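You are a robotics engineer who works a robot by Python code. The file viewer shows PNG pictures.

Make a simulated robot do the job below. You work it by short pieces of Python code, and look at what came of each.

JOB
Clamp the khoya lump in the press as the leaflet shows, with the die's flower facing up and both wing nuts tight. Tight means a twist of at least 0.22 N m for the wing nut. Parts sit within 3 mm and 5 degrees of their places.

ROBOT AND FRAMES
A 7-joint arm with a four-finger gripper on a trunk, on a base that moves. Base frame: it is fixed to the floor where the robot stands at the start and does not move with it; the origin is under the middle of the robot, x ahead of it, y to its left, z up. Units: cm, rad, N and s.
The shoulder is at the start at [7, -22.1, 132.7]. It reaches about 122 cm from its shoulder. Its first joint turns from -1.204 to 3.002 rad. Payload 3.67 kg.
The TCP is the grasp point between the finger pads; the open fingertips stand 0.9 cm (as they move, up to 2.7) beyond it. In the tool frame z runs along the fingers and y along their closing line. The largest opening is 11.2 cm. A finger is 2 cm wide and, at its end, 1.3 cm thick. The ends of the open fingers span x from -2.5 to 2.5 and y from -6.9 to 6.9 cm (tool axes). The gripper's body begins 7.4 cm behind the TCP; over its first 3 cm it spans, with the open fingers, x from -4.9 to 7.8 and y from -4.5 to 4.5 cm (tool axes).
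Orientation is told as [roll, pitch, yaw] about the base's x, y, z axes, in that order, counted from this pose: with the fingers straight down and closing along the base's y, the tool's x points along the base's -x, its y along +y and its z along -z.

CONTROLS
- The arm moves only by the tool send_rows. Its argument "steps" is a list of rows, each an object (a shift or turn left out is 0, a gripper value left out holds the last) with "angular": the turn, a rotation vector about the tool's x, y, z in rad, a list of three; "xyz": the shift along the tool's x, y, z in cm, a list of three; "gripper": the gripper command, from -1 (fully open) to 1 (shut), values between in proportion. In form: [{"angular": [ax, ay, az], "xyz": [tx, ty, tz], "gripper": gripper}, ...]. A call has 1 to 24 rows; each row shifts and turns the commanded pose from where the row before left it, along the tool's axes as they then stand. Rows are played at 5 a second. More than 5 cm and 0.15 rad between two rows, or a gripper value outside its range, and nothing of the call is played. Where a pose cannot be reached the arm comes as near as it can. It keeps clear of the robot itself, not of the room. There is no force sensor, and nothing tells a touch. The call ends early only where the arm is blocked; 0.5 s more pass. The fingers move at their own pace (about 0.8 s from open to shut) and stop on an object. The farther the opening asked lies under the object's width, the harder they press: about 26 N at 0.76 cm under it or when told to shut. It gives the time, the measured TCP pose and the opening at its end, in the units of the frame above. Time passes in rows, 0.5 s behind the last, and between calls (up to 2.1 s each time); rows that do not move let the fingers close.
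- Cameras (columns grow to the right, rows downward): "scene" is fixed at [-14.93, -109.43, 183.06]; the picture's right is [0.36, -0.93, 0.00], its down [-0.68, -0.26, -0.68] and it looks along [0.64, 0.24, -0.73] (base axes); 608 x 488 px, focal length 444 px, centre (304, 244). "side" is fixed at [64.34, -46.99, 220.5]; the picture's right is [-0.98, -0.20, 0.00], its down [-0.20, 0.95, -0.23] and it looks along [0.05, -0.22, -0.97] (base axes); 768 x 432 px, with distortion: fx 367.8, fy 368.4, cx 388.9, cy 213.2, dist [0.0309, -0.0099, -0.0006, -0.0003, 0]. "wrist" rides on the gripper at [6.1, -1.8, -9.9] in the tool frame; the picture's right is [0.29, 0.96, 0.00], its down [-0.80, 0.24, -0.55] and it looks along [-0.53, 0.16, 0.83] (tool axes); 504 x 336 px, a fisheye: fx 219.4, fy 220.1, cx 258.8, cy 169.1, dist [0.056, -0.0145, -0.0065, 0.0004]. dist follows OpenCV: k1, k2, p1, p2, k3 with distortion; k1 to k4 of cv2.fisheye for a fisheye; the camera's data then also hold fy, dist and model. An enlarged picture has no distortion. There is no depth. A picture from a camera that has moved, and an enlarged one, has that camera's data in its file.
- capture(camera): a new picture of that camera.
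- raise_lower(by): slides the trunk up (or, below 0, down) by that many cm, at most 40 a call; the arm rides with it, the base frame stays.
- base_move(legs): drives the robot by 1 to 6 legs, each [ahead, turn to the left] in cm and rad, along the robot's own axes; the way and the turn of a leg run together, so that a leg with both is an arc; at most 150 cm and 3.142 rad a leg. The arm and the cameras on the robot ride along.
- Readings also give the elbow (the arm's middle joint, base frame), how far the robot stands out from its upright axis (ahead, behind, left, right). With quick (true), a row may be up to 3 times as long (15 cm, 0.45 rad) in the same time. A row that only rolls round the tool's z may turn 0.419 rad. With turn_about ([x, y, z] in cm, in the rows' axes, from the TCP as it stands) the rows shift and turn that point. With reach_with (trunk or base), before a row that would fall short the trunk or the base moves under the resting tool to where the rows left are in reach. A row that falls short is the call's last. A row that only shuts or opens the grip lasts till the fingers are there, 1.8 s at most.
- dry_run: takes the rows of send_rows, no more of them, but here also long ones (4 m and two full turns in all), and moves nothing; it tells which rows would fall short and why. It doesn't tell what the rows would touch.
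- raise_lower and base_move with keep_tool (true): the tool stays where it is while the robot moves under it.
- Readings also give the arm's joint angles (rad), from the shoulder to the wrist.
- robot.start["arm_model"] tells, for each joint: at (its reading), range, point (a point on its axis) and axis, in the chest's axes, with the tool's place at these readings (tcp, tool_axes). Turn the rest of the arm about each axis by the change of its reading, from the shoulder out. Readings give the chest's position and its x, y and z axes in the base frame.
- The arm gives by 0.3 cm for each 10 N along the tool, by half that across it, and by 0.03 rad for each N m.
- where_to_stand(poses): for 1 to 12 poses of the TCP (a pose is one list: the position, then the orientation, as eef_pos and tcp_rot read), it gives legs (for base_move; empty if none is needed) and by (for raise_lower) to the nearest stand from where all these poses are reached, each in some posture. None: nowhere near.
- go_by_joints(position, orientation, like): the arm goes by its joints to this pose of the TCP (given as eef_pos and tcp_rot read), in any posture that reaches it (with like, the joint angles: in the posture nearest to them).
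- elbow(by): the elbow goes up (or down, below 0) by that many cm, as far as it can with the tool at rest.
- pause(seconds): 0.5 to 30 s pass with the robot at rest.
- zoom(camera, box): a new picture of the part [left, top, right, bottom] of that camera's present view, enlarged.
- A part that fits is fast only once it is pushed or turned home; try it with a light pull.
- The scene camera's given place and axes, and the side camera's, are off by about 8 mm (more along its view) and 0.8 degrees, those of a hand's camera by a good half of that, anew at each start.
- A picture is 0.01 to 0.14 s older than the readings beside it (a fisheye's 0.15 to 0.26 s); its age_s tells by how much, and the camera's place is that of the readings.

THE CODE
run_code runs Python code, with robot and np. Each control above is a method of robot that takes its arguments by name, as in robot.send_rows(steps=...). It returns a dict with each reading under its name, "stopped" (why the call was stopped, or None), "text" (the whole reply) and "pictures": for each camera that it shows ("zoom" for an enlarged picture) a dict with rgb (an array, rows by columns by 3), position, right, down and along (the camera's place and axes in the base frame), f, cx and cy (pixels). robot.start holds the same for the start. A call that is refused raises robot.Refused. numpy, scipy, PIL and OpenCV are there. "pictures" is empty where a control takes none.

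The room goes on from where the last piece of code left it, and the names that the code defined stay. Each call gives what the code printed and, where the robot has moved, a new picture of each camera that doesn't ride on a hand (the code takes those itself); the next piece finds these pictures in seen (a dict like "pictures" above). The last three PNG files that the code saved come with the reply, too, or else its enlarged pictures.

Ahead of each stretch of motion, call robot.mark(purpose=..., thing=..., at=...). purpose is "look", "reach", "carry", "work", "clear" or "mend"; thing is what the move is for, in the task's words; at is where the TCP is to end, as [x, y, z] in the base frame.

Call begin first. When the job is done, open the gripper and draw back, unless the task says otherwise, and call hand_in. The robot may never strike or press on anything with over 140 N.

Request:
begin()

```text
The code runs in /workdir/runs/start0.
clock: 0.0
eef_pos: [60.51, -9.12, 116.28]
tcp_rot: [0.0, -0.002, -0.001]
finger_gap: 11.22
joint angles: [2.365, 0.506, 0.745, 2.122, 2.056, 0.969, -1.972]
elbow: [41.61, -45.61, 163.89]
trunk travel left (down, up): [-77.5, 6.5]
robot x, y, heading: [-0.04, 0.01, -0.001]
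stands out: [66.6, 28.0, 30.0, 54.6]
chest position: [0.08, -0.06, 132.68]
chest axes: [[1.0, 0.0, -0.0002], [0.0, 1.0, 0.0004], [0.0002, -0.0004, 1.0]]
at 0 s; pictures: scene, side
```

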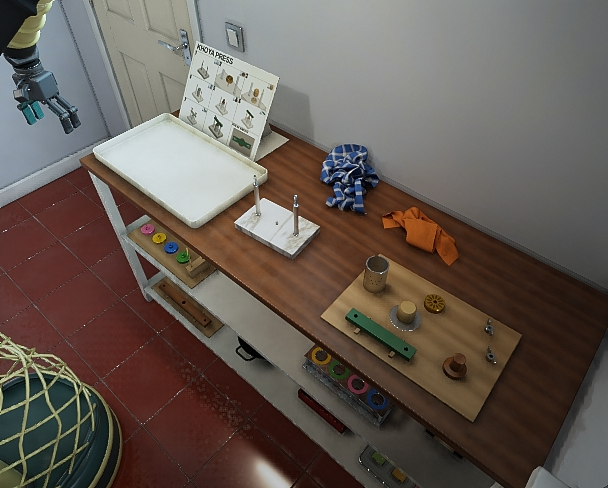

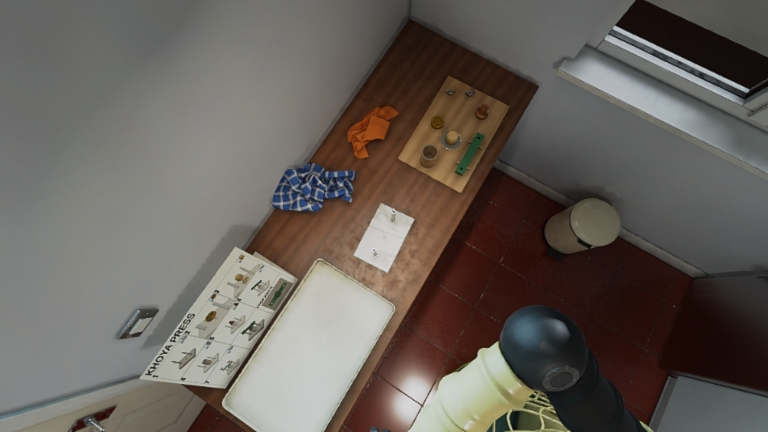

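```python
from PIL import Image
import cv2
print(robot.start.keys())
print(robot.start['arm_model'])
def save(p,name):
    Image.fromarray(p['rgb']).save(name)
r=robot.zoom(camera='scene',box=[175,35,295,165]); z=r['pictures']['zoom']; save(z,'a.png'); print({k:v for k,v in z.items() if k!='rgb'}, z['rgb'].shape)
r=robot.zoom(camera='side',box=[135,240,305,400]); z=r['pictures']['zoom']; save(z,'b.png')
r=robot.zoom(camera='scene',box=[320,245,530,425]); z=r['pictures']['zoom']; save(z,'c.png')
print(r['text'])
```

```text
dict_keys(['stopped', 'text', 'clock', 'eef_pos', 'tcp_rot', 'finger_gap', 'joint angles', 'elbow', 'trunk travel left (down, up)', 'robot x, y, heading', 'stands out', 'chest position', 'chest axes', 'pictures', 'arm_model'])
{'at': [2.36527, 0.50615, 0.74508, 2.12197, 2.0567, 0.96918, -1.97257], 'range': [[-1.15192, 2.96706], [-0.40143, 2.56563], [-2.56563, 2.56563], [0.03491, 2.51327], [-2.86234, 2.86234], [-2.00713, 2.00713], [-3.00197, 3.00197]], 'point': [[6.98, -13.57, 0.01], [6.98, -22.1, 0.02], [16.54, -29.66, 9.76], [41.6, -45.13, 31.46], [49.9, -33.85, 24.17], [60.41, -9.07, 5.7], [60.41, -9.07, 0.2]], 'axis': [[0.0, -1.0, 0.0004], [0.7136, -0.0003, -0.7005], [0.6127, -0.4845, 0.6243], [-0.2343, 0.6431, 0.729], [0.322, 0.7589, -0.566], [-0.9205, 0.3907, 0.0001], [-0.0001, -0.0001, -1.0]], 'slides': [False, False, False, False, False, False, False], 'tcp': [60.41, -9.08, -16.45], 'tool_axes': [[-1.0, -0.0004, 0.0001], [-0.0004, 1.0, -0.0001], [-0.0001, -0.0001, -1.0]]}
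{'position': array([ -14.93, -109.43,  183.06]), 'right': array([ 0.3554, -0.9347,  0.    ]), 'down': array([-0.6846, -0.2603, -0.6808]), 'along': array([ 0.6363,  0.242 , -0.7325]), 'f': 1667.5, 'cx': 563.0, 'cy': 784.6, 'age_s': 0.129} (488, 608, 3)
2.71 times; it has an f, cx and cy of its own
at 0 s; pictures: a.png, b.png, c.png
```

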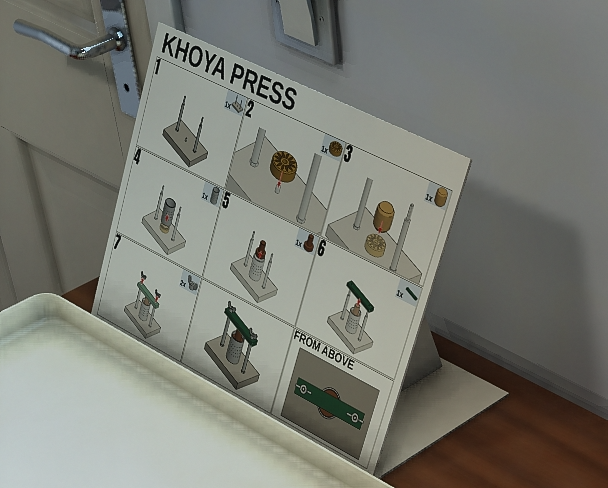

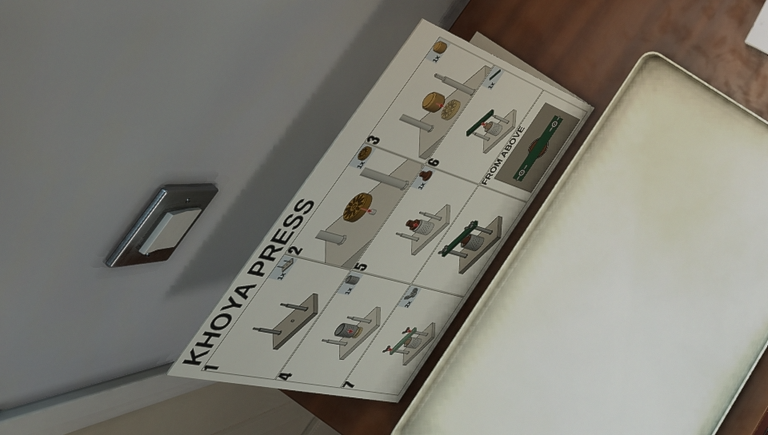

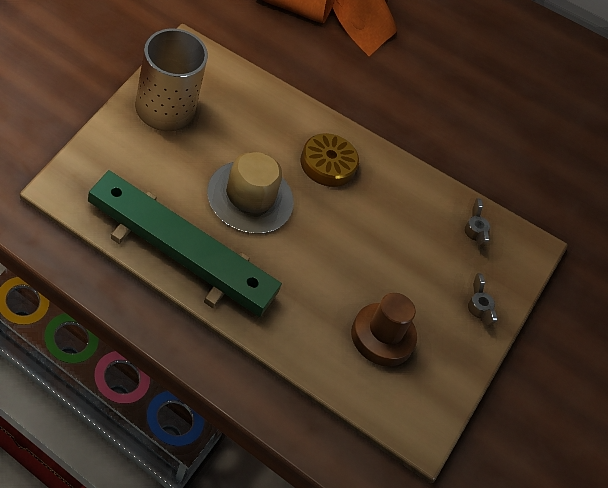

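```python
def Z(cam,box,name=None,up=1):
    r=robot.zoom(camera=cam,box=[float(b) for b in box]); z=r['pictures']['zoom']
    if name:
        im=Image.fromarray(z['rgb'])
        if up!=1: im=im.resize((int(im.width*up),int(im.height*up)),Image.LANCZOS)
        im.save(name)
    return z
z=Z('scene',[188,50,278,122],'a.png',2)
z=Z('scene',[178,78,268,160],'b.png',2)
z=Z('scene',[225,165,330,265],'c.png',2)
```

```text
at 0 s; pictures: a.png, b.png, c.png
```

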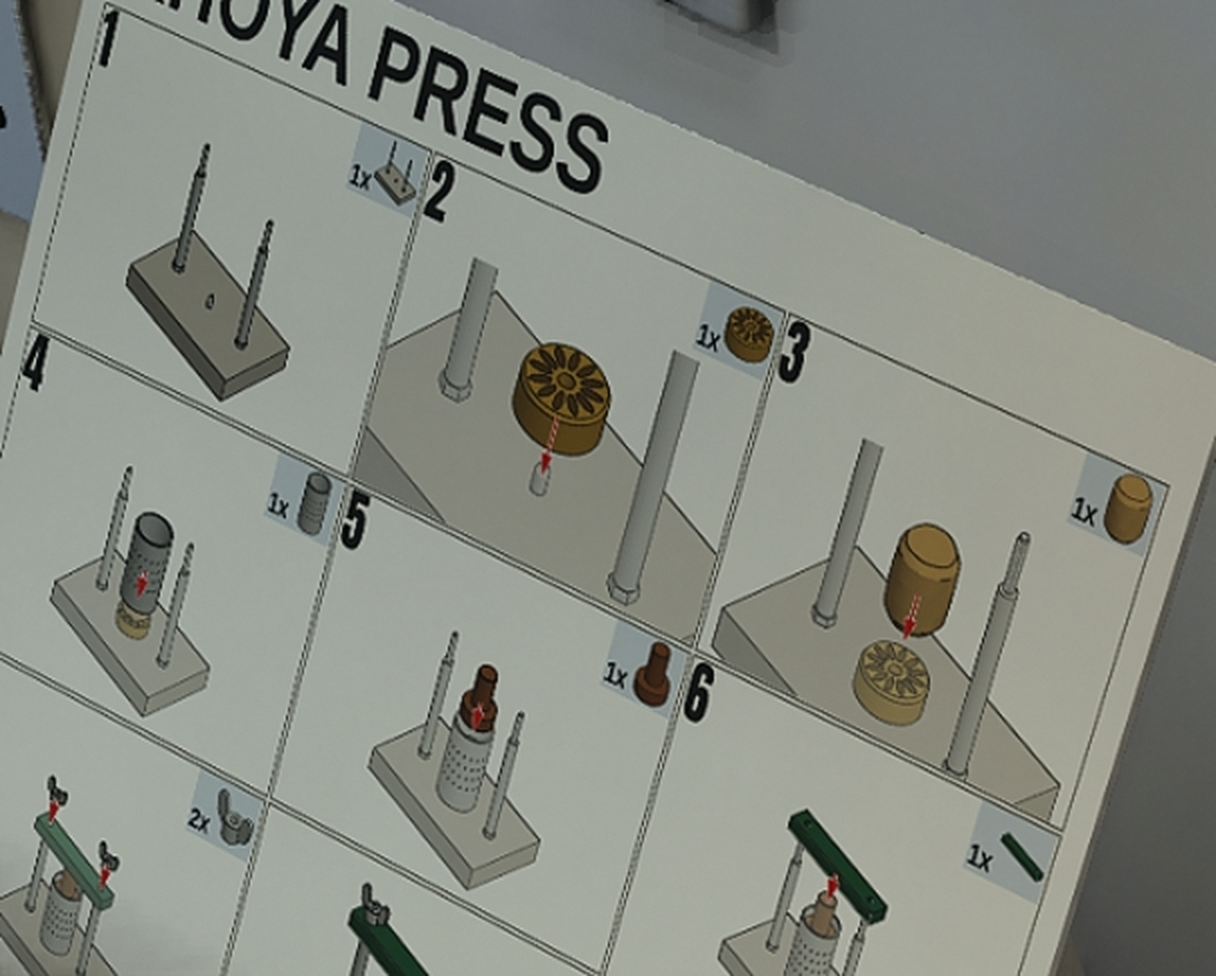

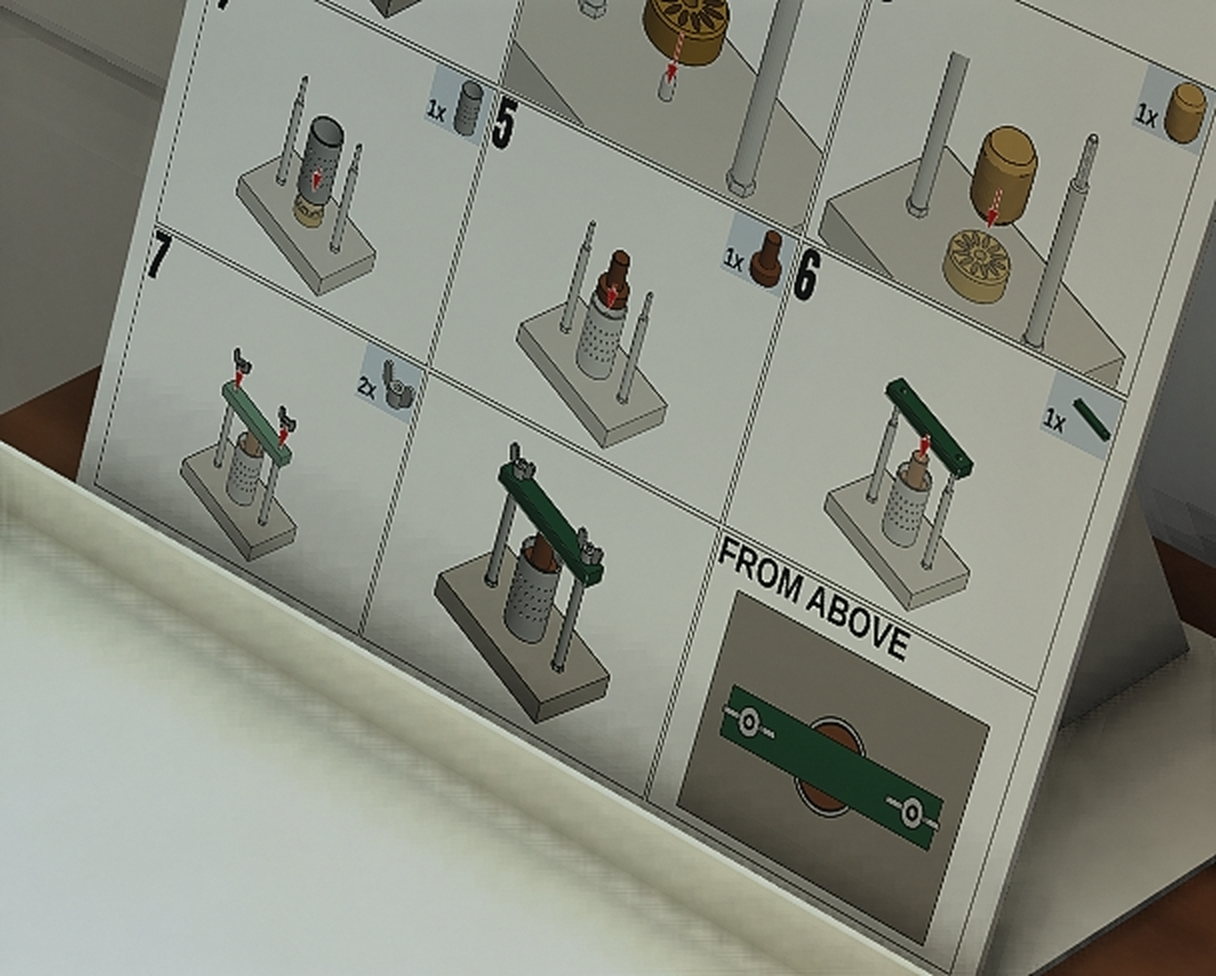

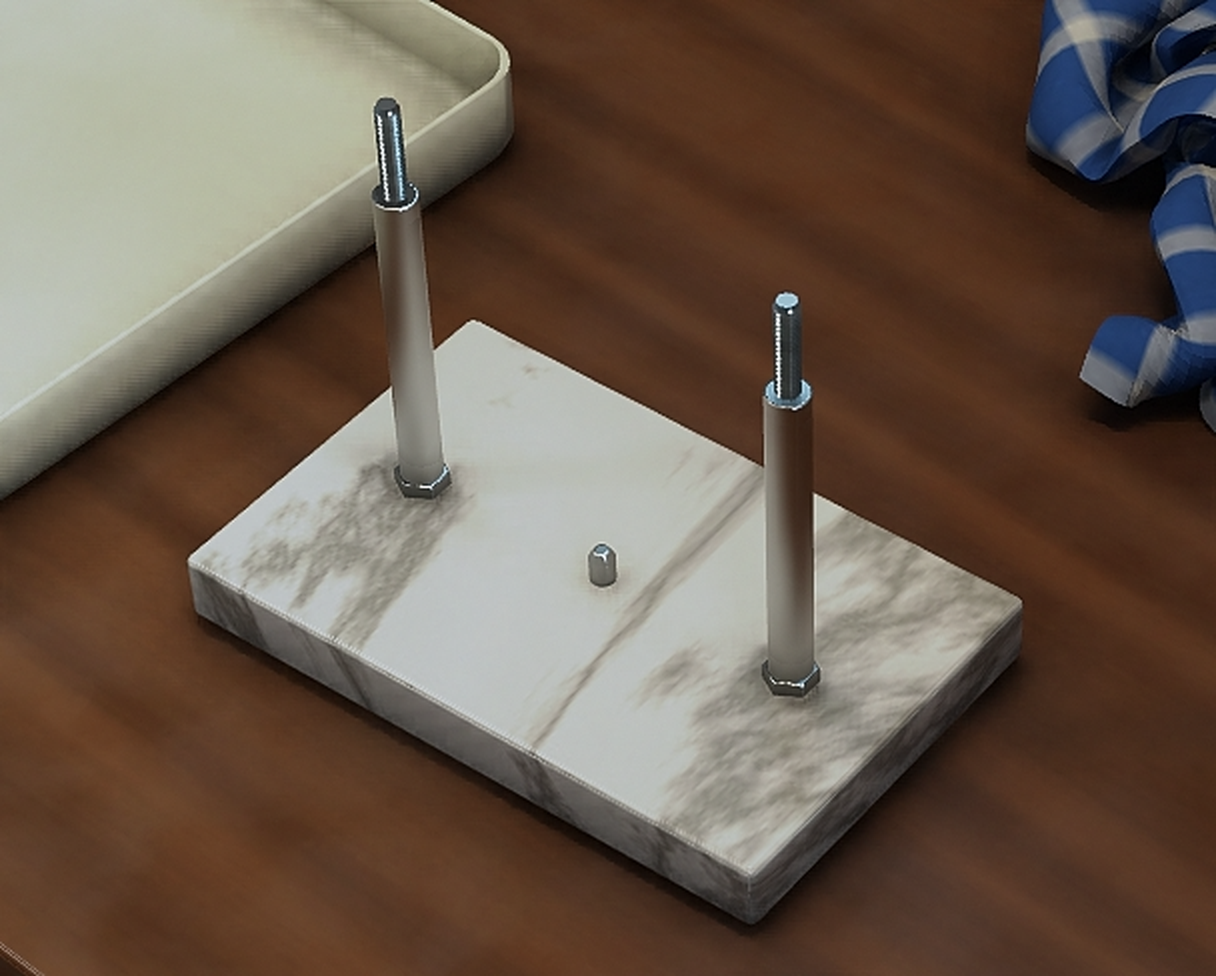

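```python
ZS={}
ZS['sc_press']=Z('scene',[225,165,330,265])
ZS['si_press']=Z('side',[320,195,450,275],'a.png',2)
ZS['si_parts']=Z('side',[385,105,515,195],'b.png',2)
ZS['si_parts2']=Z('side',[405,65,533,137],'c.png',2)
for k,z in ZS.items(): print(k,{k:v for k,v in z.items() if k!='rgb'}, z['rgb'].shape)
```

```text
sc_press {'position': array([ -14.93, -109.43,  183.06]), 'right': array([ 0.3554, -0.9347,  0.    ]), 'down': array([-0.6846, -0.2603, -0.6808]), 'along': array([ 0.6363,  0.242 , -0.7325]), 'f': 2167.8, 'cx': 433.3, 'cy': 385.5, 'age_s': 0.129} (488, 608, 3)
si_press {'position': array([ 64.34, -46.99, 220.5 ]), 'right': array([-0.9792, -0.2031,  0.    ]), 'down': array([-0.1977,  0.9533, -0.2284]), 'along': array([ 0.0464, -0.2237, -0.9736]), 'f': 2003.8, 'cx': 405.1, 'cy': 99.0, 'age_s': 0.137} (435, 768, 3)
si_parts {'position': array([ 64.34, -46.99, 220.5 ]), 'right': array([-0.9792, -0.2031,  0.    ]), 'down': array([-0.1977,  0.9533, -0.2284]), 'along': array([ 0.0464, -0.2237, -0.9736]), 'f': 1786.9, 'cx': 88.1, 'cy': 523.1, 'age_s': 0.137} (435, 768, 3)
si_parts2 {'position': array([ 64.34, -46.99, 220.5 ]), 'right': array([-0.9792, -0.2031,  0.    ]), 'down': array([-0.1977,  0.9533, -0.2284]), 'along': array([ 0.0464, -0.2237, -0.9736]), 'f': 2220.1, 'cx': -96.8, 'cy': 889.7, 'age_s': 0.137} (435, 768, 3)
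at 0 s; pictures: a.png, b.png, c.png
```

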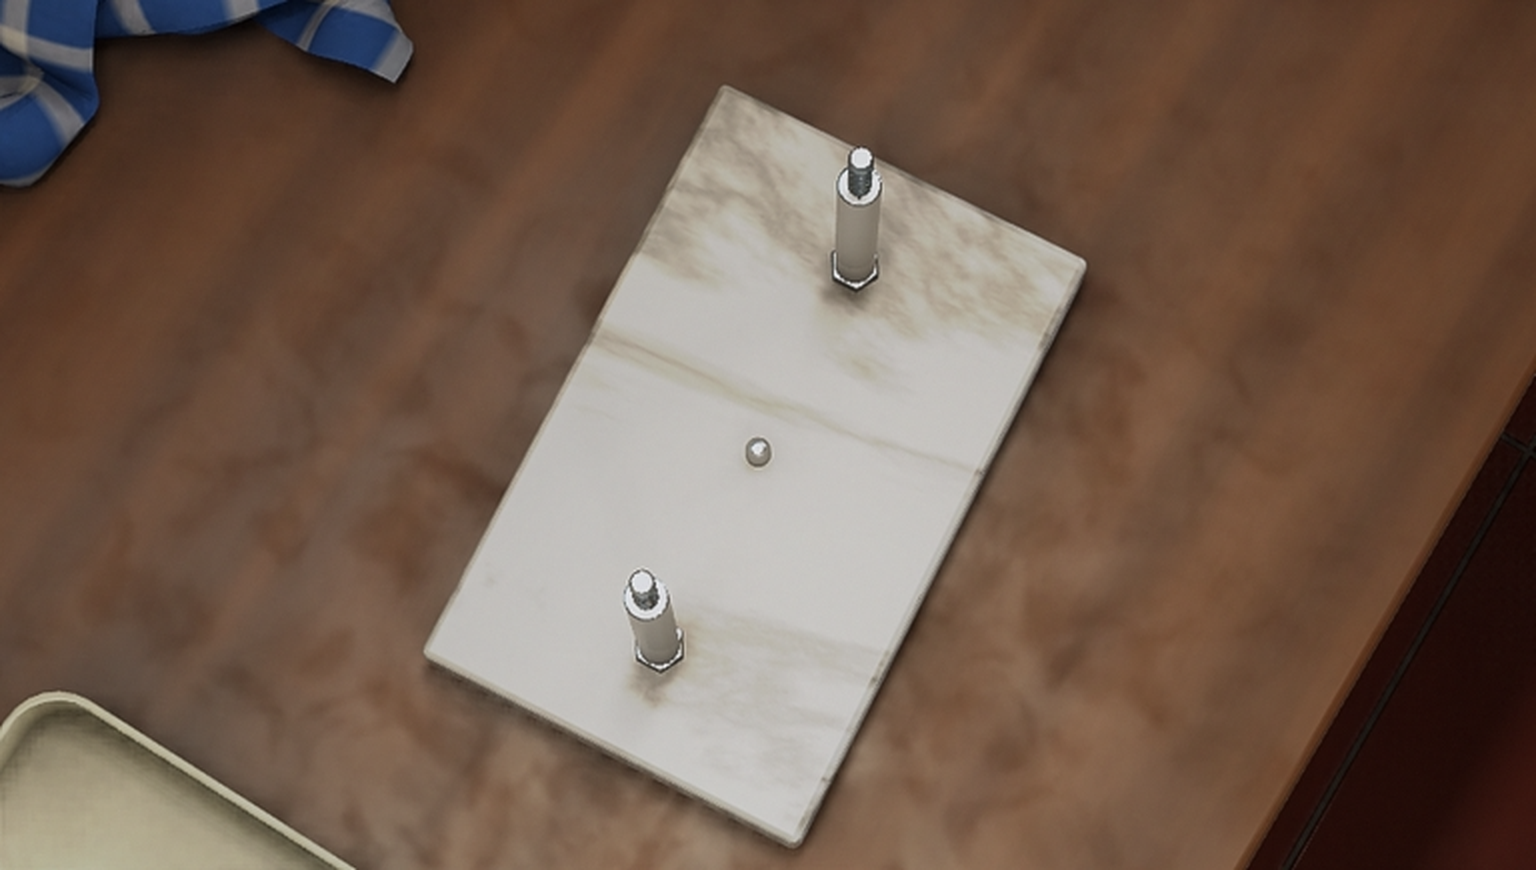

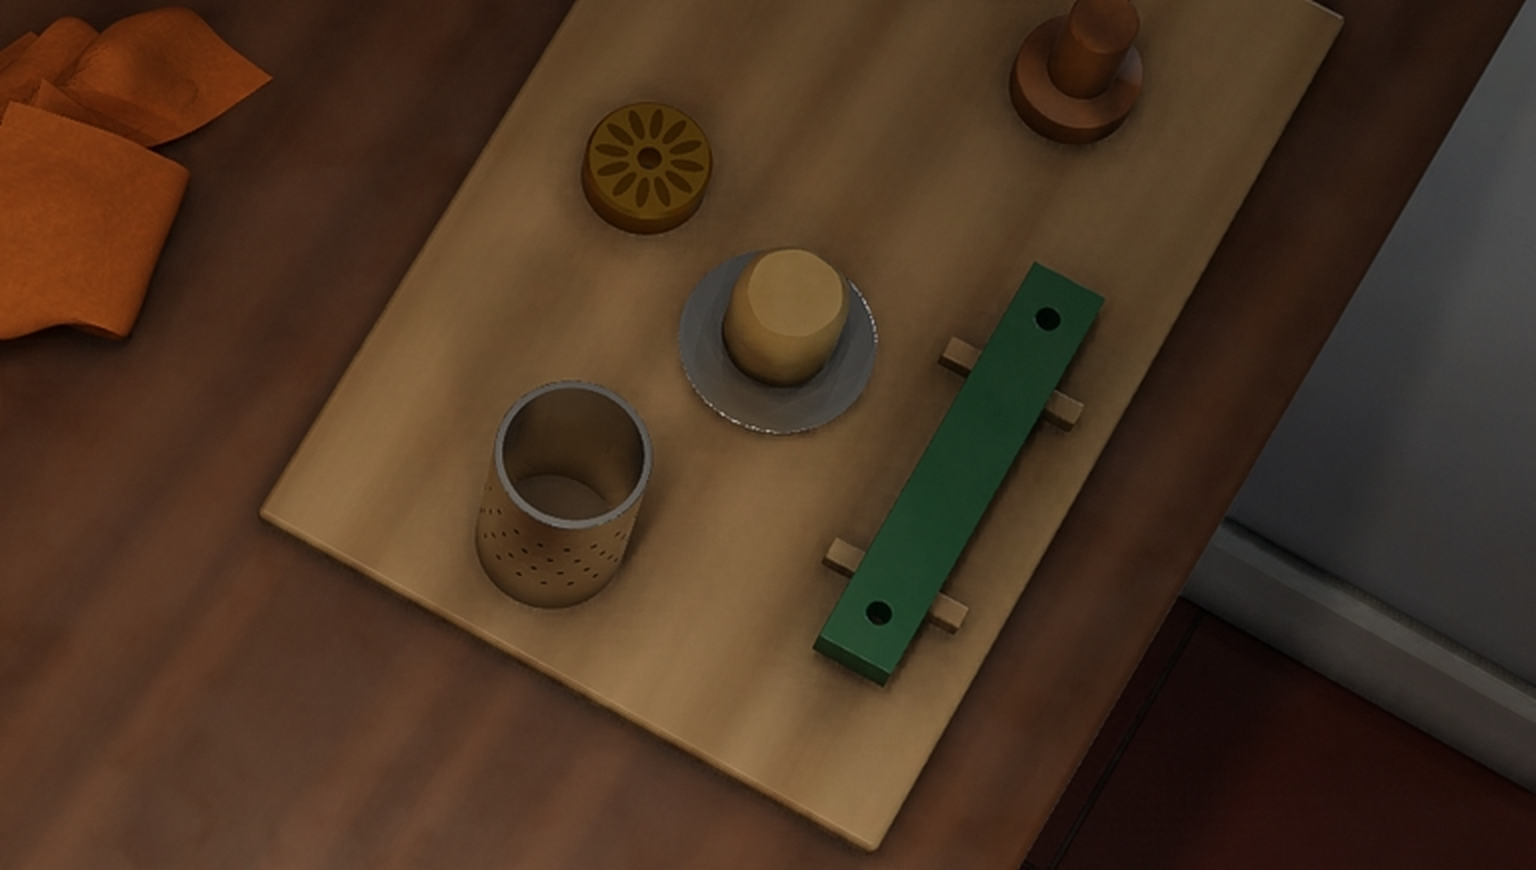

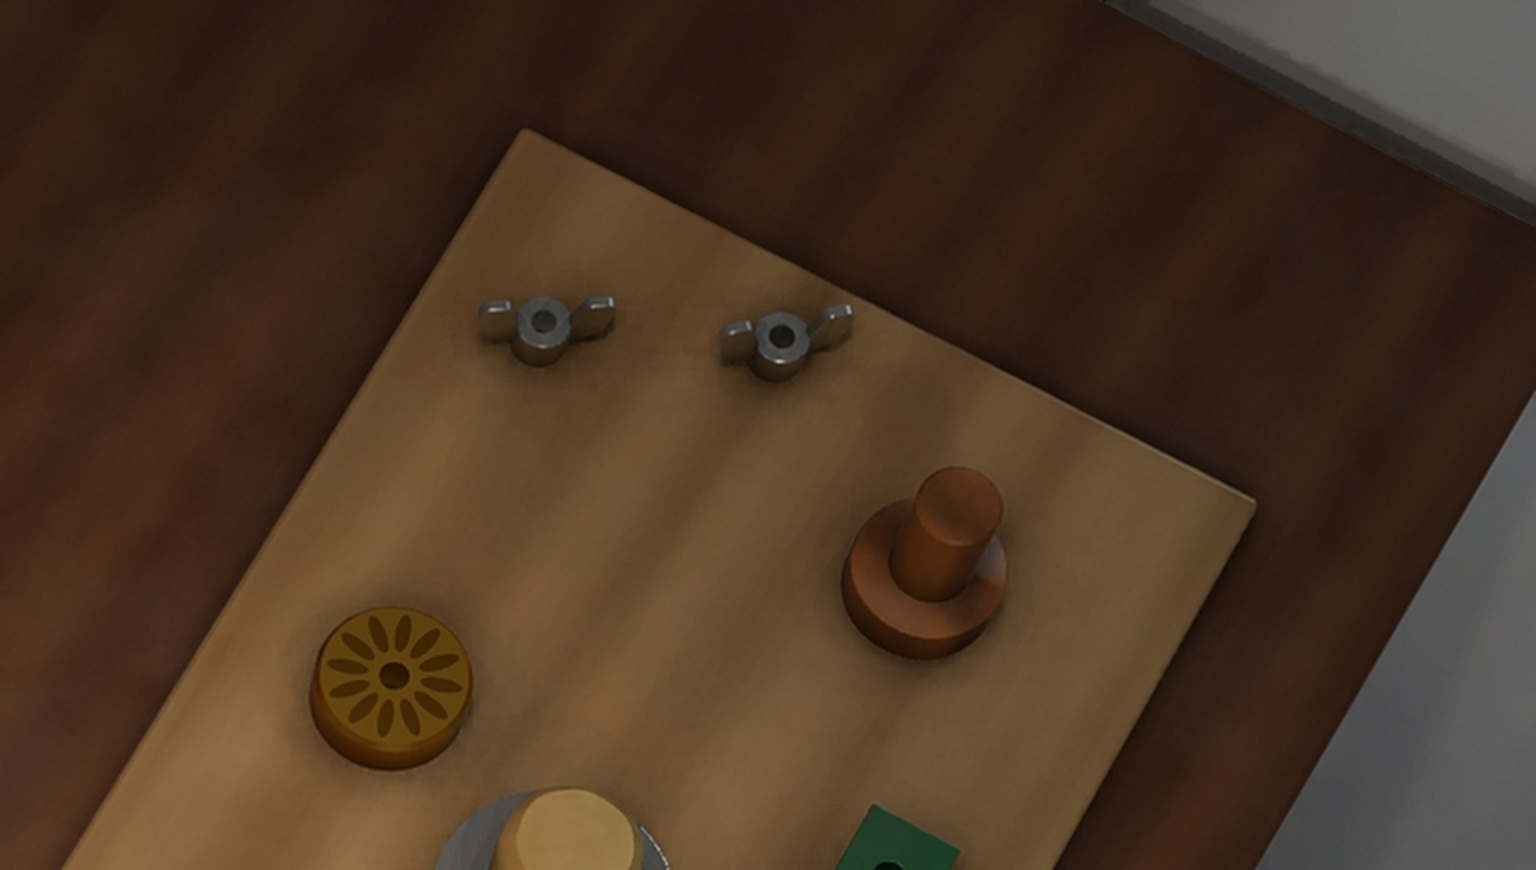

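```python
ZS['sc_p1']=Z('scene',[352,250,453,331],'a.png',2)
ZS['sc_p2']=Z('scene',[418,306,519,387],'b.png',2)
ZS['sc_p3']=Z('scene',[335,290,436,371],'c.png',2)
```

```text
at 0 s; pictures: a.png, b.png, c.png
```

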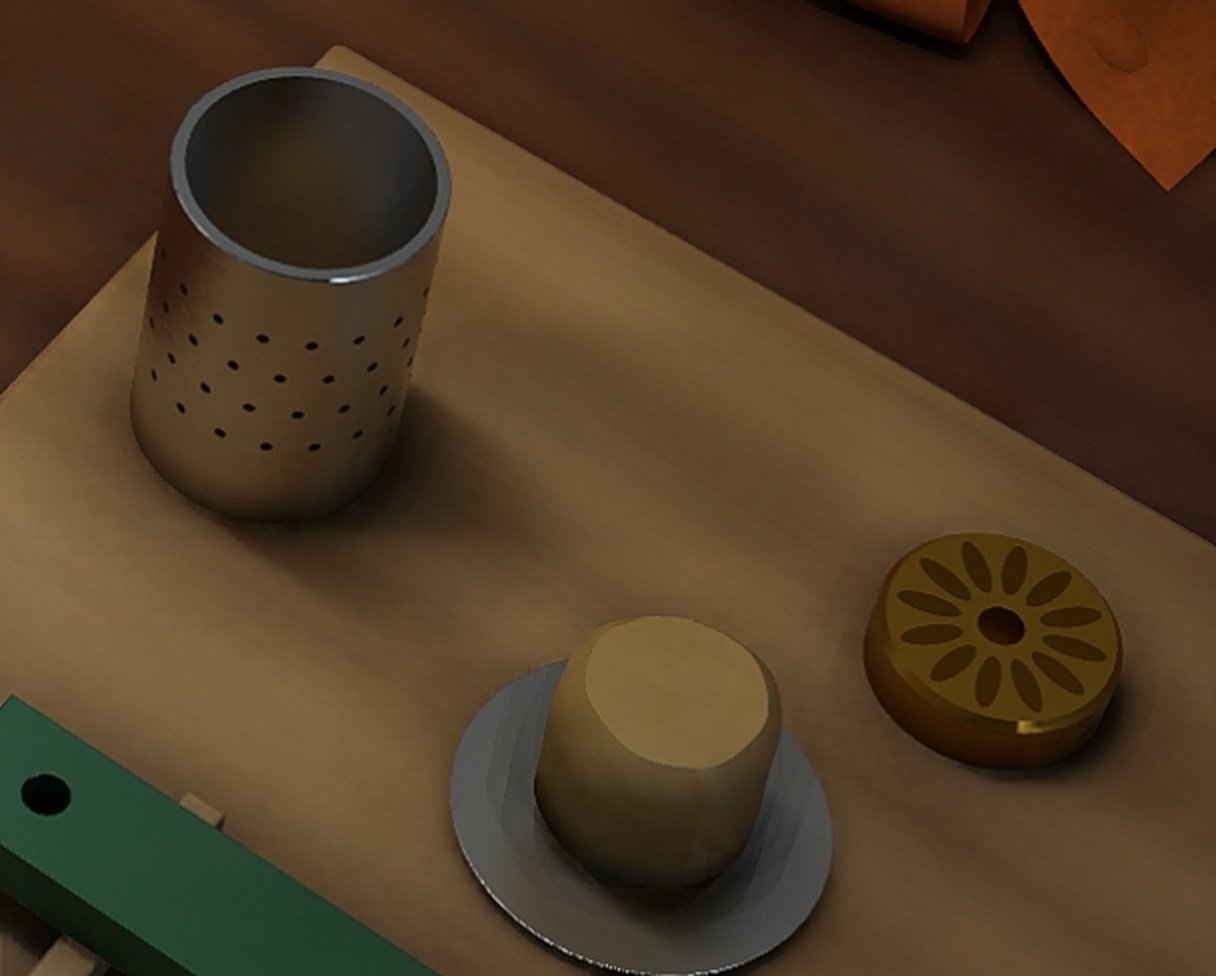

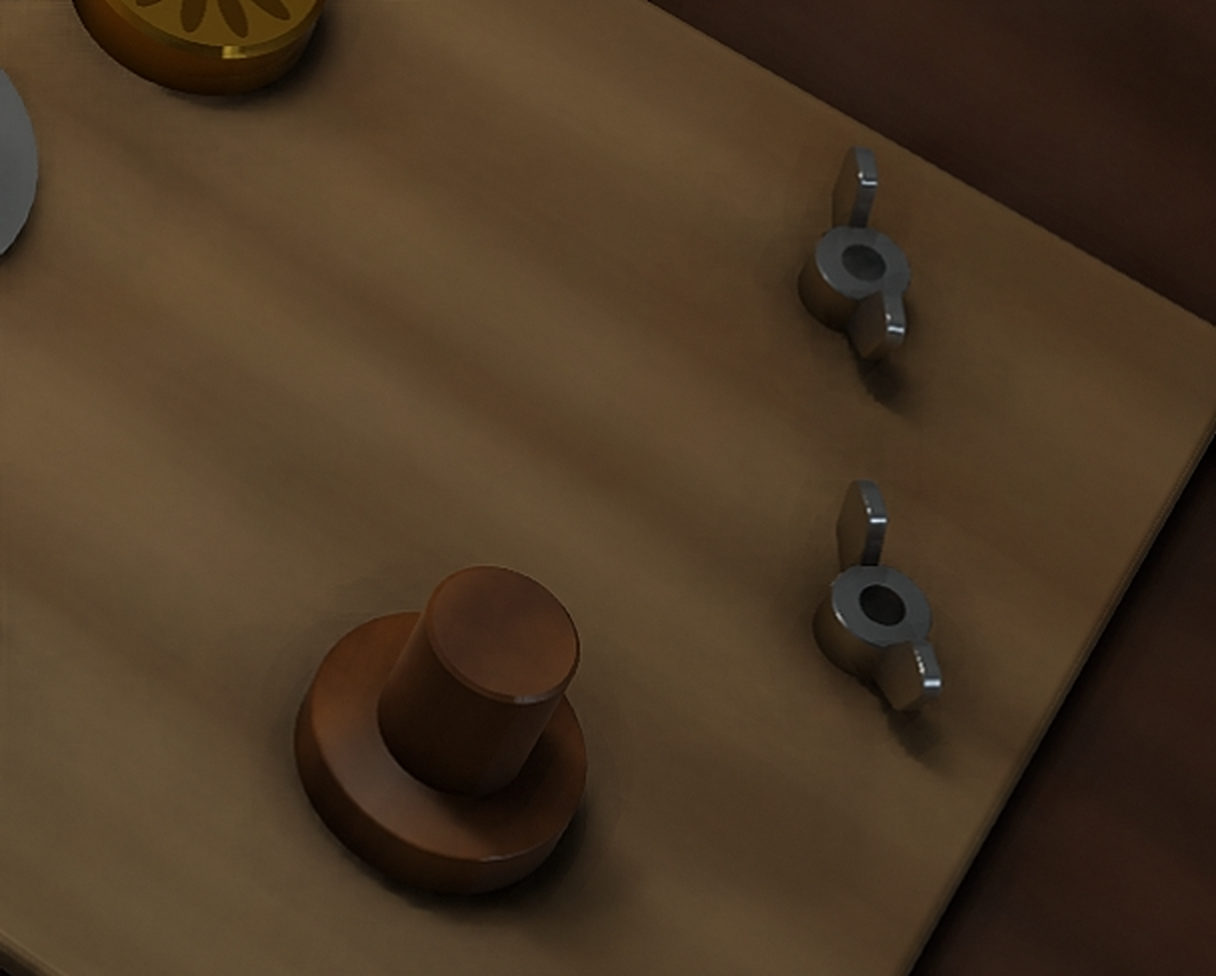

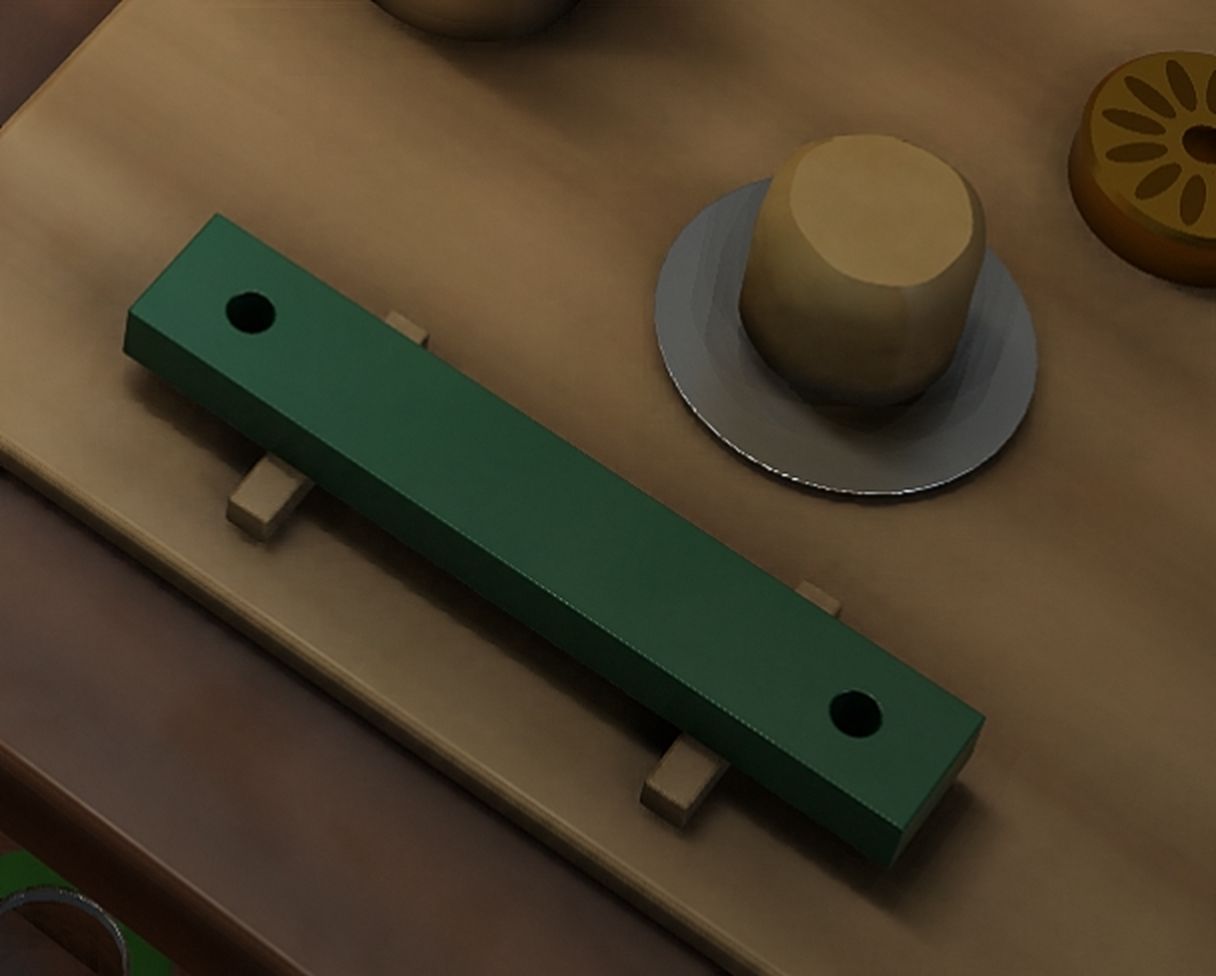

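```python
def ray(z,u,v,up=2):
    u=u/up; v=v/up
    d=np.array(z['along'])+np.array(z['right'])*(u-z['cx'])/z['f']+np.array(z['down'])*(v-z['cy'])/z.get('fy',z['f'])
    return np.array(z['position'],float), d/np.linalg.norm(d)
def tri(rays):
    A=np.zeros((3,3));b=np.zeros(3)
    for o,d in rays:
        P=np.eye(3)-np.outer(d,d);A+=P;b+=P@o
    x=np.linalg.solve(A,b)
    return x,[np.linalg.norm(np.cross(x-o,d)) for o,d in rays]
def onz(r,z):
    o,d=r; return o+d*(z-o[2])/d[2]
pts={
'postA_top':(('sc_press',386,105),('si_press',641,581)),
'postB_top':(('sc_press',787,300),('si_press',861,158)),
'postA_sh':(('sc_press',396,196),('si_press',646,597)),
'postB_sh':(('sc_press',788,394),('si_press',859,186)),
'pin_top':(('sc_press',601,549),('si_press',759,447)),
'c1':(('sc_press',472,320),('si_press',425,655)),
'c2':(('sc_press',188,561),('si_press',797,847)),
'c3':(('sc_press',752,878),('si_press',1086,262)),
'c4':(('sc_press',1023,600),('si_press',725,85)),
'die':(('sc_p1',1001,626),('si_parts',649,157)),
'lump':(('sc_p1',676,692),('si_parts',795,292)),
'sleeve':(('sc_p1',311,174),('si_parts',574,454)),
'holeA':(('sc_p3',250,312),('si_parts',878,612)),
'holeB':(('sc_p3',855,714),('si_parts',1048,318)),
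'bar1':(('sc_p3',217,213),('si_parts',814,647)),
'bar2':(('sc_p3',129,313),('si_parts',890,674)),
'bar3':(('sc_p3',902,832),('si_parts',1105,298)),
'bar4':(('sc_p3',985,718),('si_parts',1035,262)),
'plunger':(('sc_p2',503,632),('si_parts2',958,505)),
'nut1':(('sc_p2',863,262),('si_parts2',544,320)),
'nut2':(('sc_p2',882,604),('si_parts2',782,336)),
'board1':(('sc_p1',338,45),('si_parts',260,513)),
}
np.set_printoptions(precision=3,suppress=True,linewidth=160)
P0={}
for k,obs in pts.items():
    x,e=tri([ray(ZS[a],u,v) for a,u,v in obs]); P0[k]=x
    print(k,x,np.round(e,2))
r=robot.capture(camera='wrist'); w=r['pictures']['wrist']; print({k:v for k,v in w.items() if k!='rgb'})
Image.fromarray(w['rgb']).resize((1008,672),Image.LANCZOS).save('a.png')
```

```text
postA_top [ 72.362 -61.429 104.954] [0.05 0.05]
postB_top [ 68.686 -75.18  104.778] [0.11 0.11]
postA_sh [ 72.359 -61.428 101.592] [0.07 0.07]
postB_sh [ 68.7   -75.151 101.296] [0.12 0.12]
pin_top [ 70.487 -68.238  91.261] [0.08 0.08]
c1 [ 79.816 -59.567  90.102] [0.15 0.15]
c2 [ 66.693 -55.964  89.944] [0.13 0.13]
c3 [ 61.152 -76.876  89.531] [0.09 0.09]
c4 [ 74.272 -80.421  89.821] [0.18 0.18]
die [  59.539 -117.069   89.086] [0.16 0.16]
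lump [  53.1   -110.903   92.173] [0.12 0.12]
sleeve [  60.446 -100.826   96.215] [0.15 0.15]
holeA [ 47.568 -99.349  90.106] [0.06 0.06]
holeB [  42.935 -112.938   89.887] [0.09 0.09]
bar1 [ 49.814 -97.793  89.712] [0.28 0.28]
bar2 [ 46.71  -97.001  90.013] [0.07 0.07]
bar3 [  40.834 -114.315   89.745] [0.09 0.09]
bar4 [  43.792 -115.298   89.777] [0.12 0.12]
plunger [  43.159 -124.533   92.697] [0.13 0.13]
nut1 [  56.88  -130.962   88.624] [0.18 0.18]
nut2 [  49.067 -132.037   88.513] [0.17 0.17]
board1 [ 71.917 -99.555  87.749] [0.2 0.2]
{'position': array([ 54.35, -11.13, 126.12]), 'right': array([-0.289,  0.957,  0.001]), 'down': array([0.797, 0.24 , 0.554]), 'along': array([ 0.53 ,  0.161, -0.833]), 'f': 219.4, 'cx': 258.8, 'cy': 169.1, 'fy': 220.1, 'dist': array([ 0.056, -0.015, -0.006,  0.   ]), 'model': 'fisheye', 'age_s': 0.214}
at 0 s; pictures: a.png
```

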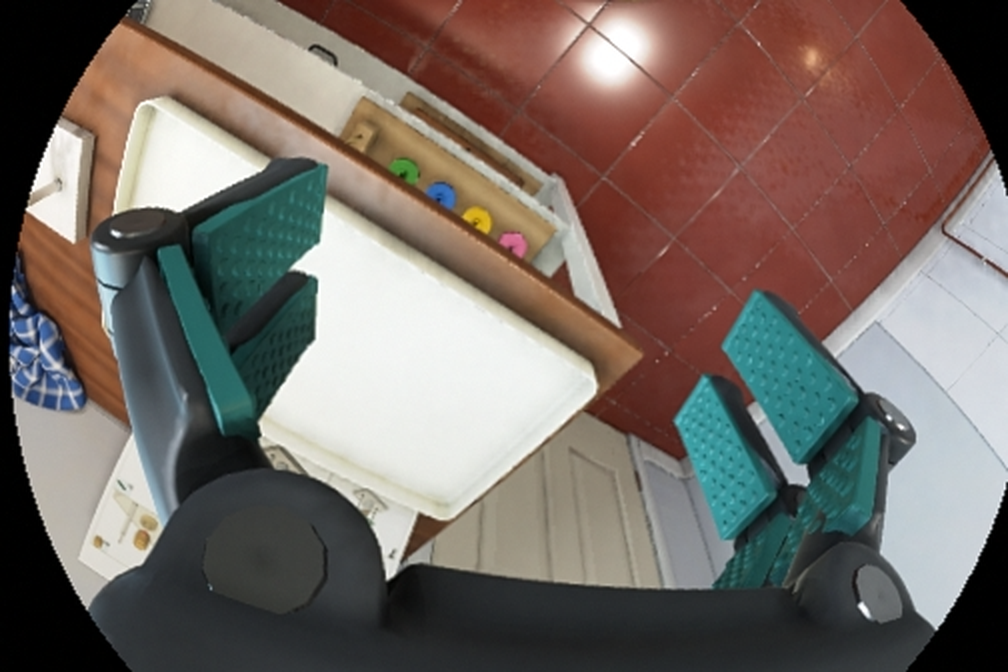

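```python
ZS['sc_grip0']=Z('scene',[0,50,101,140],'a.png',2)
ZS['w0_L']=Z('wrist',[70,70,200,190],'b.png',2)
ZS['w0_R']=Z('wrist',[320,135,450,285],'c.png',2)
for k in ['w0_L','w0_R']:
    z=ZS[k]; print({k:(np.array(v).tolist() if k!='rgb' else v.shape) for k,v in z.items()})
print({k:(np.array(v).tolist() if k!='rgb' else v.shape) for k,v in w.items()})
print({k:v for k,v in r.items() if k!='pictures'})
```

```text
{'position': [54.35, -11.13, 126.12], 'right': [-0.2887, 0.9574, 0.0011], 'down': [0.7974, 0.2399, 0.5538], 'along': [0.5299, 0.1607, -0.8326], 'f': 537.8, 'cx': 651.4, 'cy': 389.2, 'age_s': 0.214, 'rgb': (504, 504, 3)}
{'position': [54.35, -11.13, 126.12], 'right': [-0.2887, 0.9574, 0.0011], 'down': [0.7974, 0.2399, 0.5538], 'along': [0.5299, 0.1607, -0.8326], 'f': 504.4, 'cx': -144.9, 'cy': 106.9, 'age_s': 0.214, 'rgb': (504, 504, 3)}
{'position': [54.35, -11.13, 126.12], 'right': [-0.2887, 0.9574, 0.0011], 'down': [0.7974, 0.2399, 0.5538], 'along': [0.5299, 0.1607, -0.8326], 'f': 219.4, 'cx': 258.8, 'cy': 169.1, 'fy': 220.1, 'dist': [0.056, -0.0145, -0.0065, 0.0004], 'model': 'fisheye', 'age_s': 0.214, 'rgb': (336, 504, 3)}
{'stopped': None, 'text': 'taken', 'taken': ''}
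at 0 s; pictures: a.png, b.png, c.png
```

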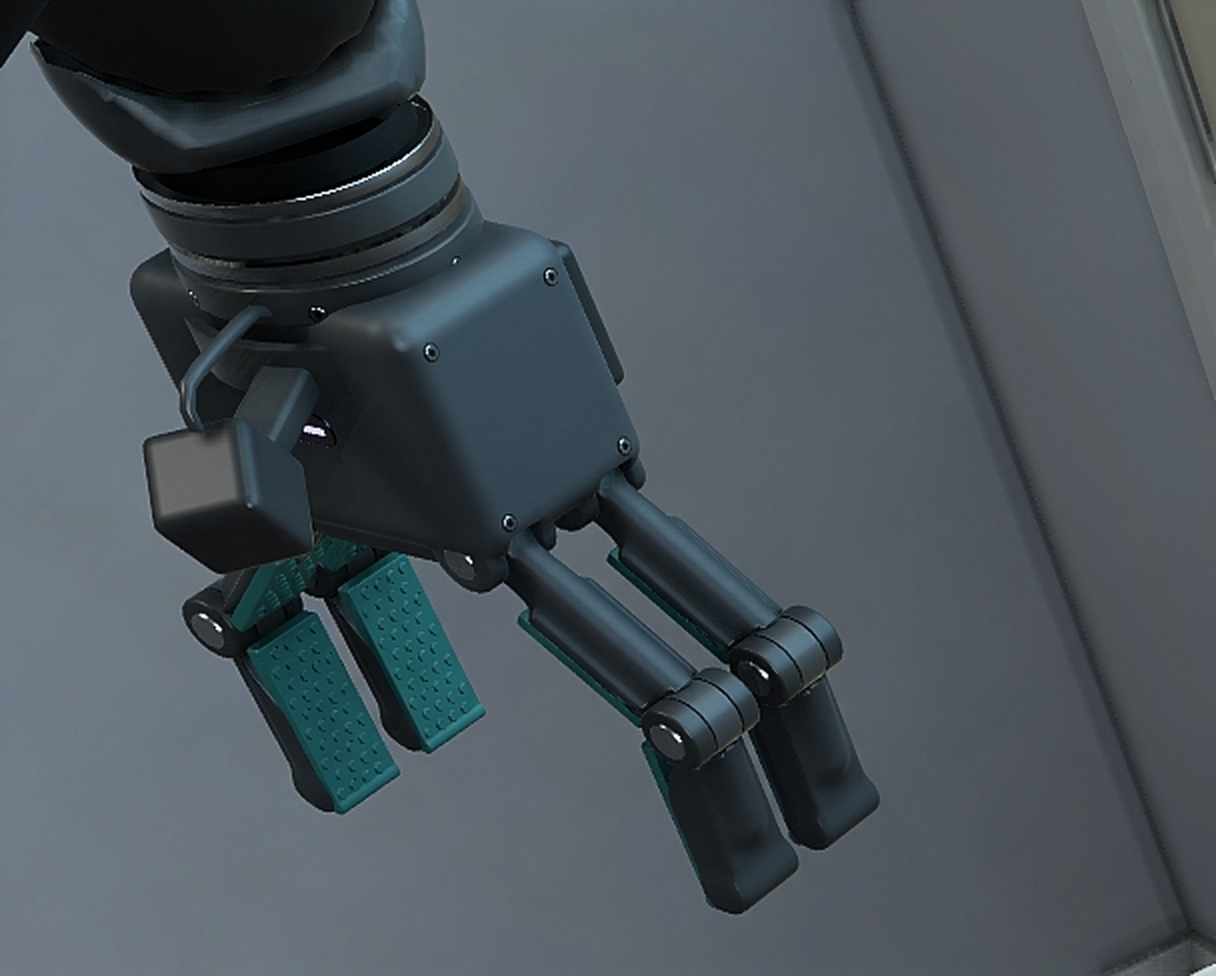

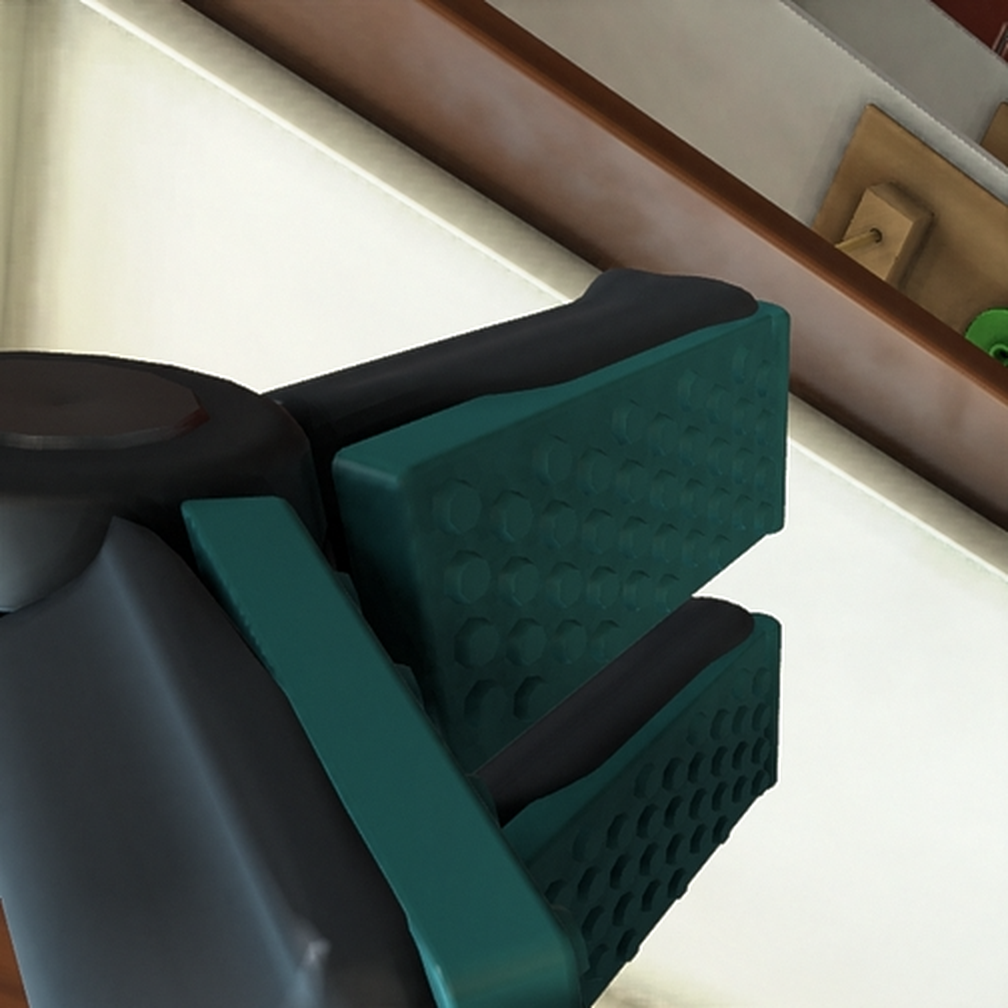

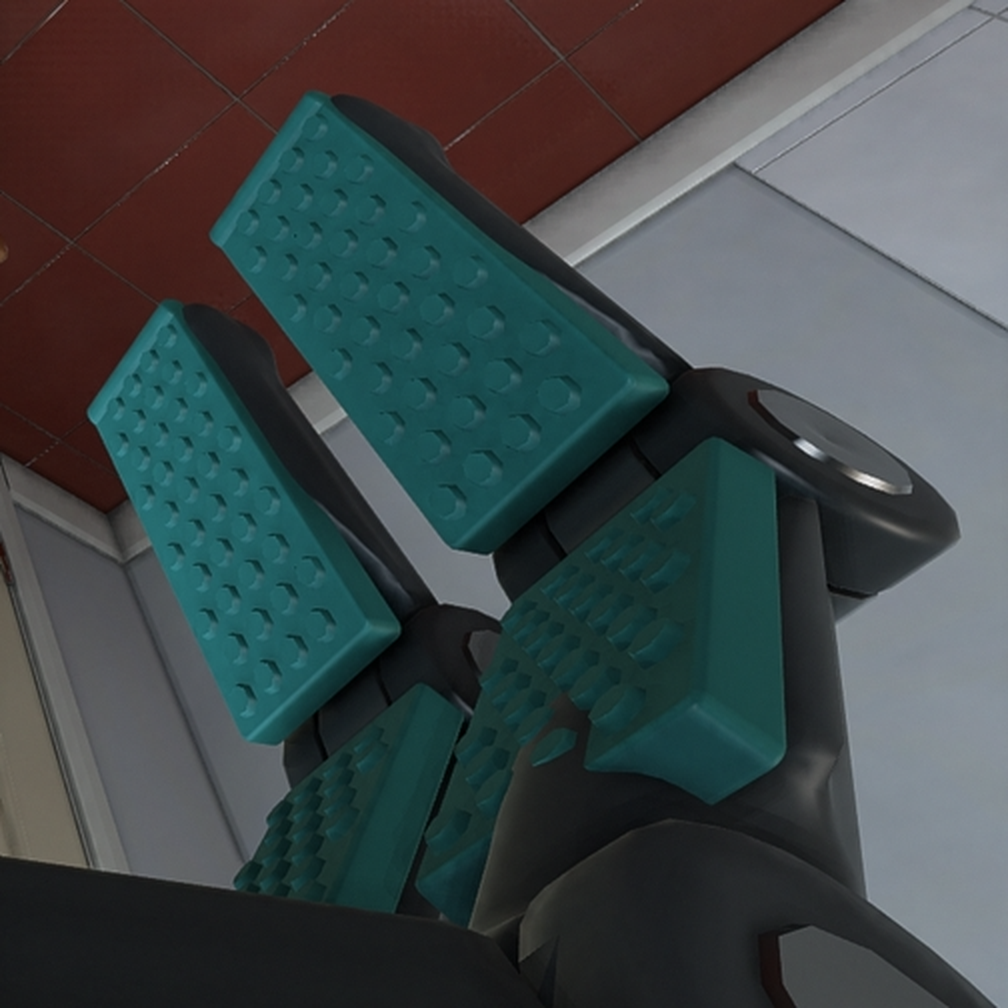

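```python
from scipy.spatial.transform import Rotation as Rot
from scipy.optimize import least_squares
R0=np.diag([-1.,1,-1])
def rpy2R(rpy): return Rot.from_euler('xyz',rpy).as_matrix()@R0
def R2rpy(R): return Rot.from_matrix(R@R0.T).as_euler('xyz')
def camR(z): 
    M=np.array([z['right'],z['down'],z['along']],float).T
    U,S,Vt=np.linalg.svd(M); return U@Vt
st=robot.start
Rt=rpy2R(st['tcp_rot']); pt=np.array(st['eef_pos'])
Rhe=Rt.T@camR(w); phe=Rt.T@(np.array(w['position'])-pt)
print(Rhe.T,phe)
def tool_ray(z,u,v,up=2):
    d=Rhe@np.array([(u/up-z['cx'])/z['f'],(v/up-z['cy'])/z['f'],1]); return phe,d/np.linalg.norm(d)
for k,y,L in [('w0_R',5.61,[(310,92),(211,236),(163,302),(87,412),(628,378),(450,540),(365,622),(245,735)]),('w0_L',-5.61,[(788,310),(784,528),(779,622),(777,783),(402,480)])]:
    for u,v in L:
        o,d=tool_ray(ZS[k],u,v); print(k,o+d*(y-o[1])/d[1])
# room
sc=st['pictures']['scene']; si=st['pictures']['side']
for uv in [(80,160),(300,333),(500,487),(290,141),(606,294)]:
    print('table',uv,onz(ray(sc,*uv,up=1),86.5))
def ray_side(u,v):
    K=np.array([[si['f'],0,si['cx']],[0,si['fy'],si['cy']],[0,0,1]])
    n=cv2.undistortPoints(np.array([[[u,v]]],float),K,np.array(si['dist']))[0,0]
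    d=camR(si)@np.array([n[0],n[1],1]); return np.array(si['position']),d/np.linalg.norm(d)
for nm,uv,zz in [('tabcorner',(538,87),86.5),('tabback',(410,20),86.5),('bin',(570,235),0),('bin top',(597,222),30),('wall floor',(500,168),0),('wall floor',(695,277),0),('door',(655,368),0),('fridge',(670,377),0)]:
    print(nm,onz(ray_side(*uv),zz))
```

```text
[[ 0.29   0.957 -0.002]
 [-0.798  0.241 -0.552]
 [-0.528  0.161  0.834]] [ 6.138 -2.016 -9.852]
w0_R [ 3.316  5.61  -0.071]
w0_R [ 1.362  5.61  -0.098]
w0_R [ 0.307  5.61  -0.073]
w0_R [-1.632  5.61  -0.09 ]
w0_R [ 3.33   5.61  -4.567]
w0_R [ 1.488  5.61  -4.552]
w0_R [ 0.391  5.61  -4.572]
w0_R [-1.43   5.61  -4.586]
w0_L [ 3.283 -5.61  -0.233]
w0_L [ 1.278 -5.61  -0.141]
w0_L [ 0.289 -5.61  -0.178]
w0_L [-1.778 -5.61  -0.066]
w0_L [ 3.347 -5.61  -4.829]
table (80, 160) [78.876 12.529 86.5  ]
table (300, 333) [ 40.182 -87.397  86.5  ]
table (500, 487) [  21.652 -136.768   86.5  ]
table (290, 141) [116.784 -53.673  86.5  ]
table (606, 294) [  80.644 -159.883   86.5  ]
tabcorner [  22.415 -141.088   86.5  ]
tabback [  78.982 -161.566   86.5  ]
bin [ -34.92  -106.602    0.   ]
bin top [ -34.472 -108.258   30.   ]
wall floor [  12.034 -140.577    0.   ]
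wall floor [-107.6    -96.458    0.   ]
door [-87.032 -41.531   0.   ]
fridge [-95.126 -38.582   0.   ]
at 0 s; pictures: none, as the robot has not moved
```

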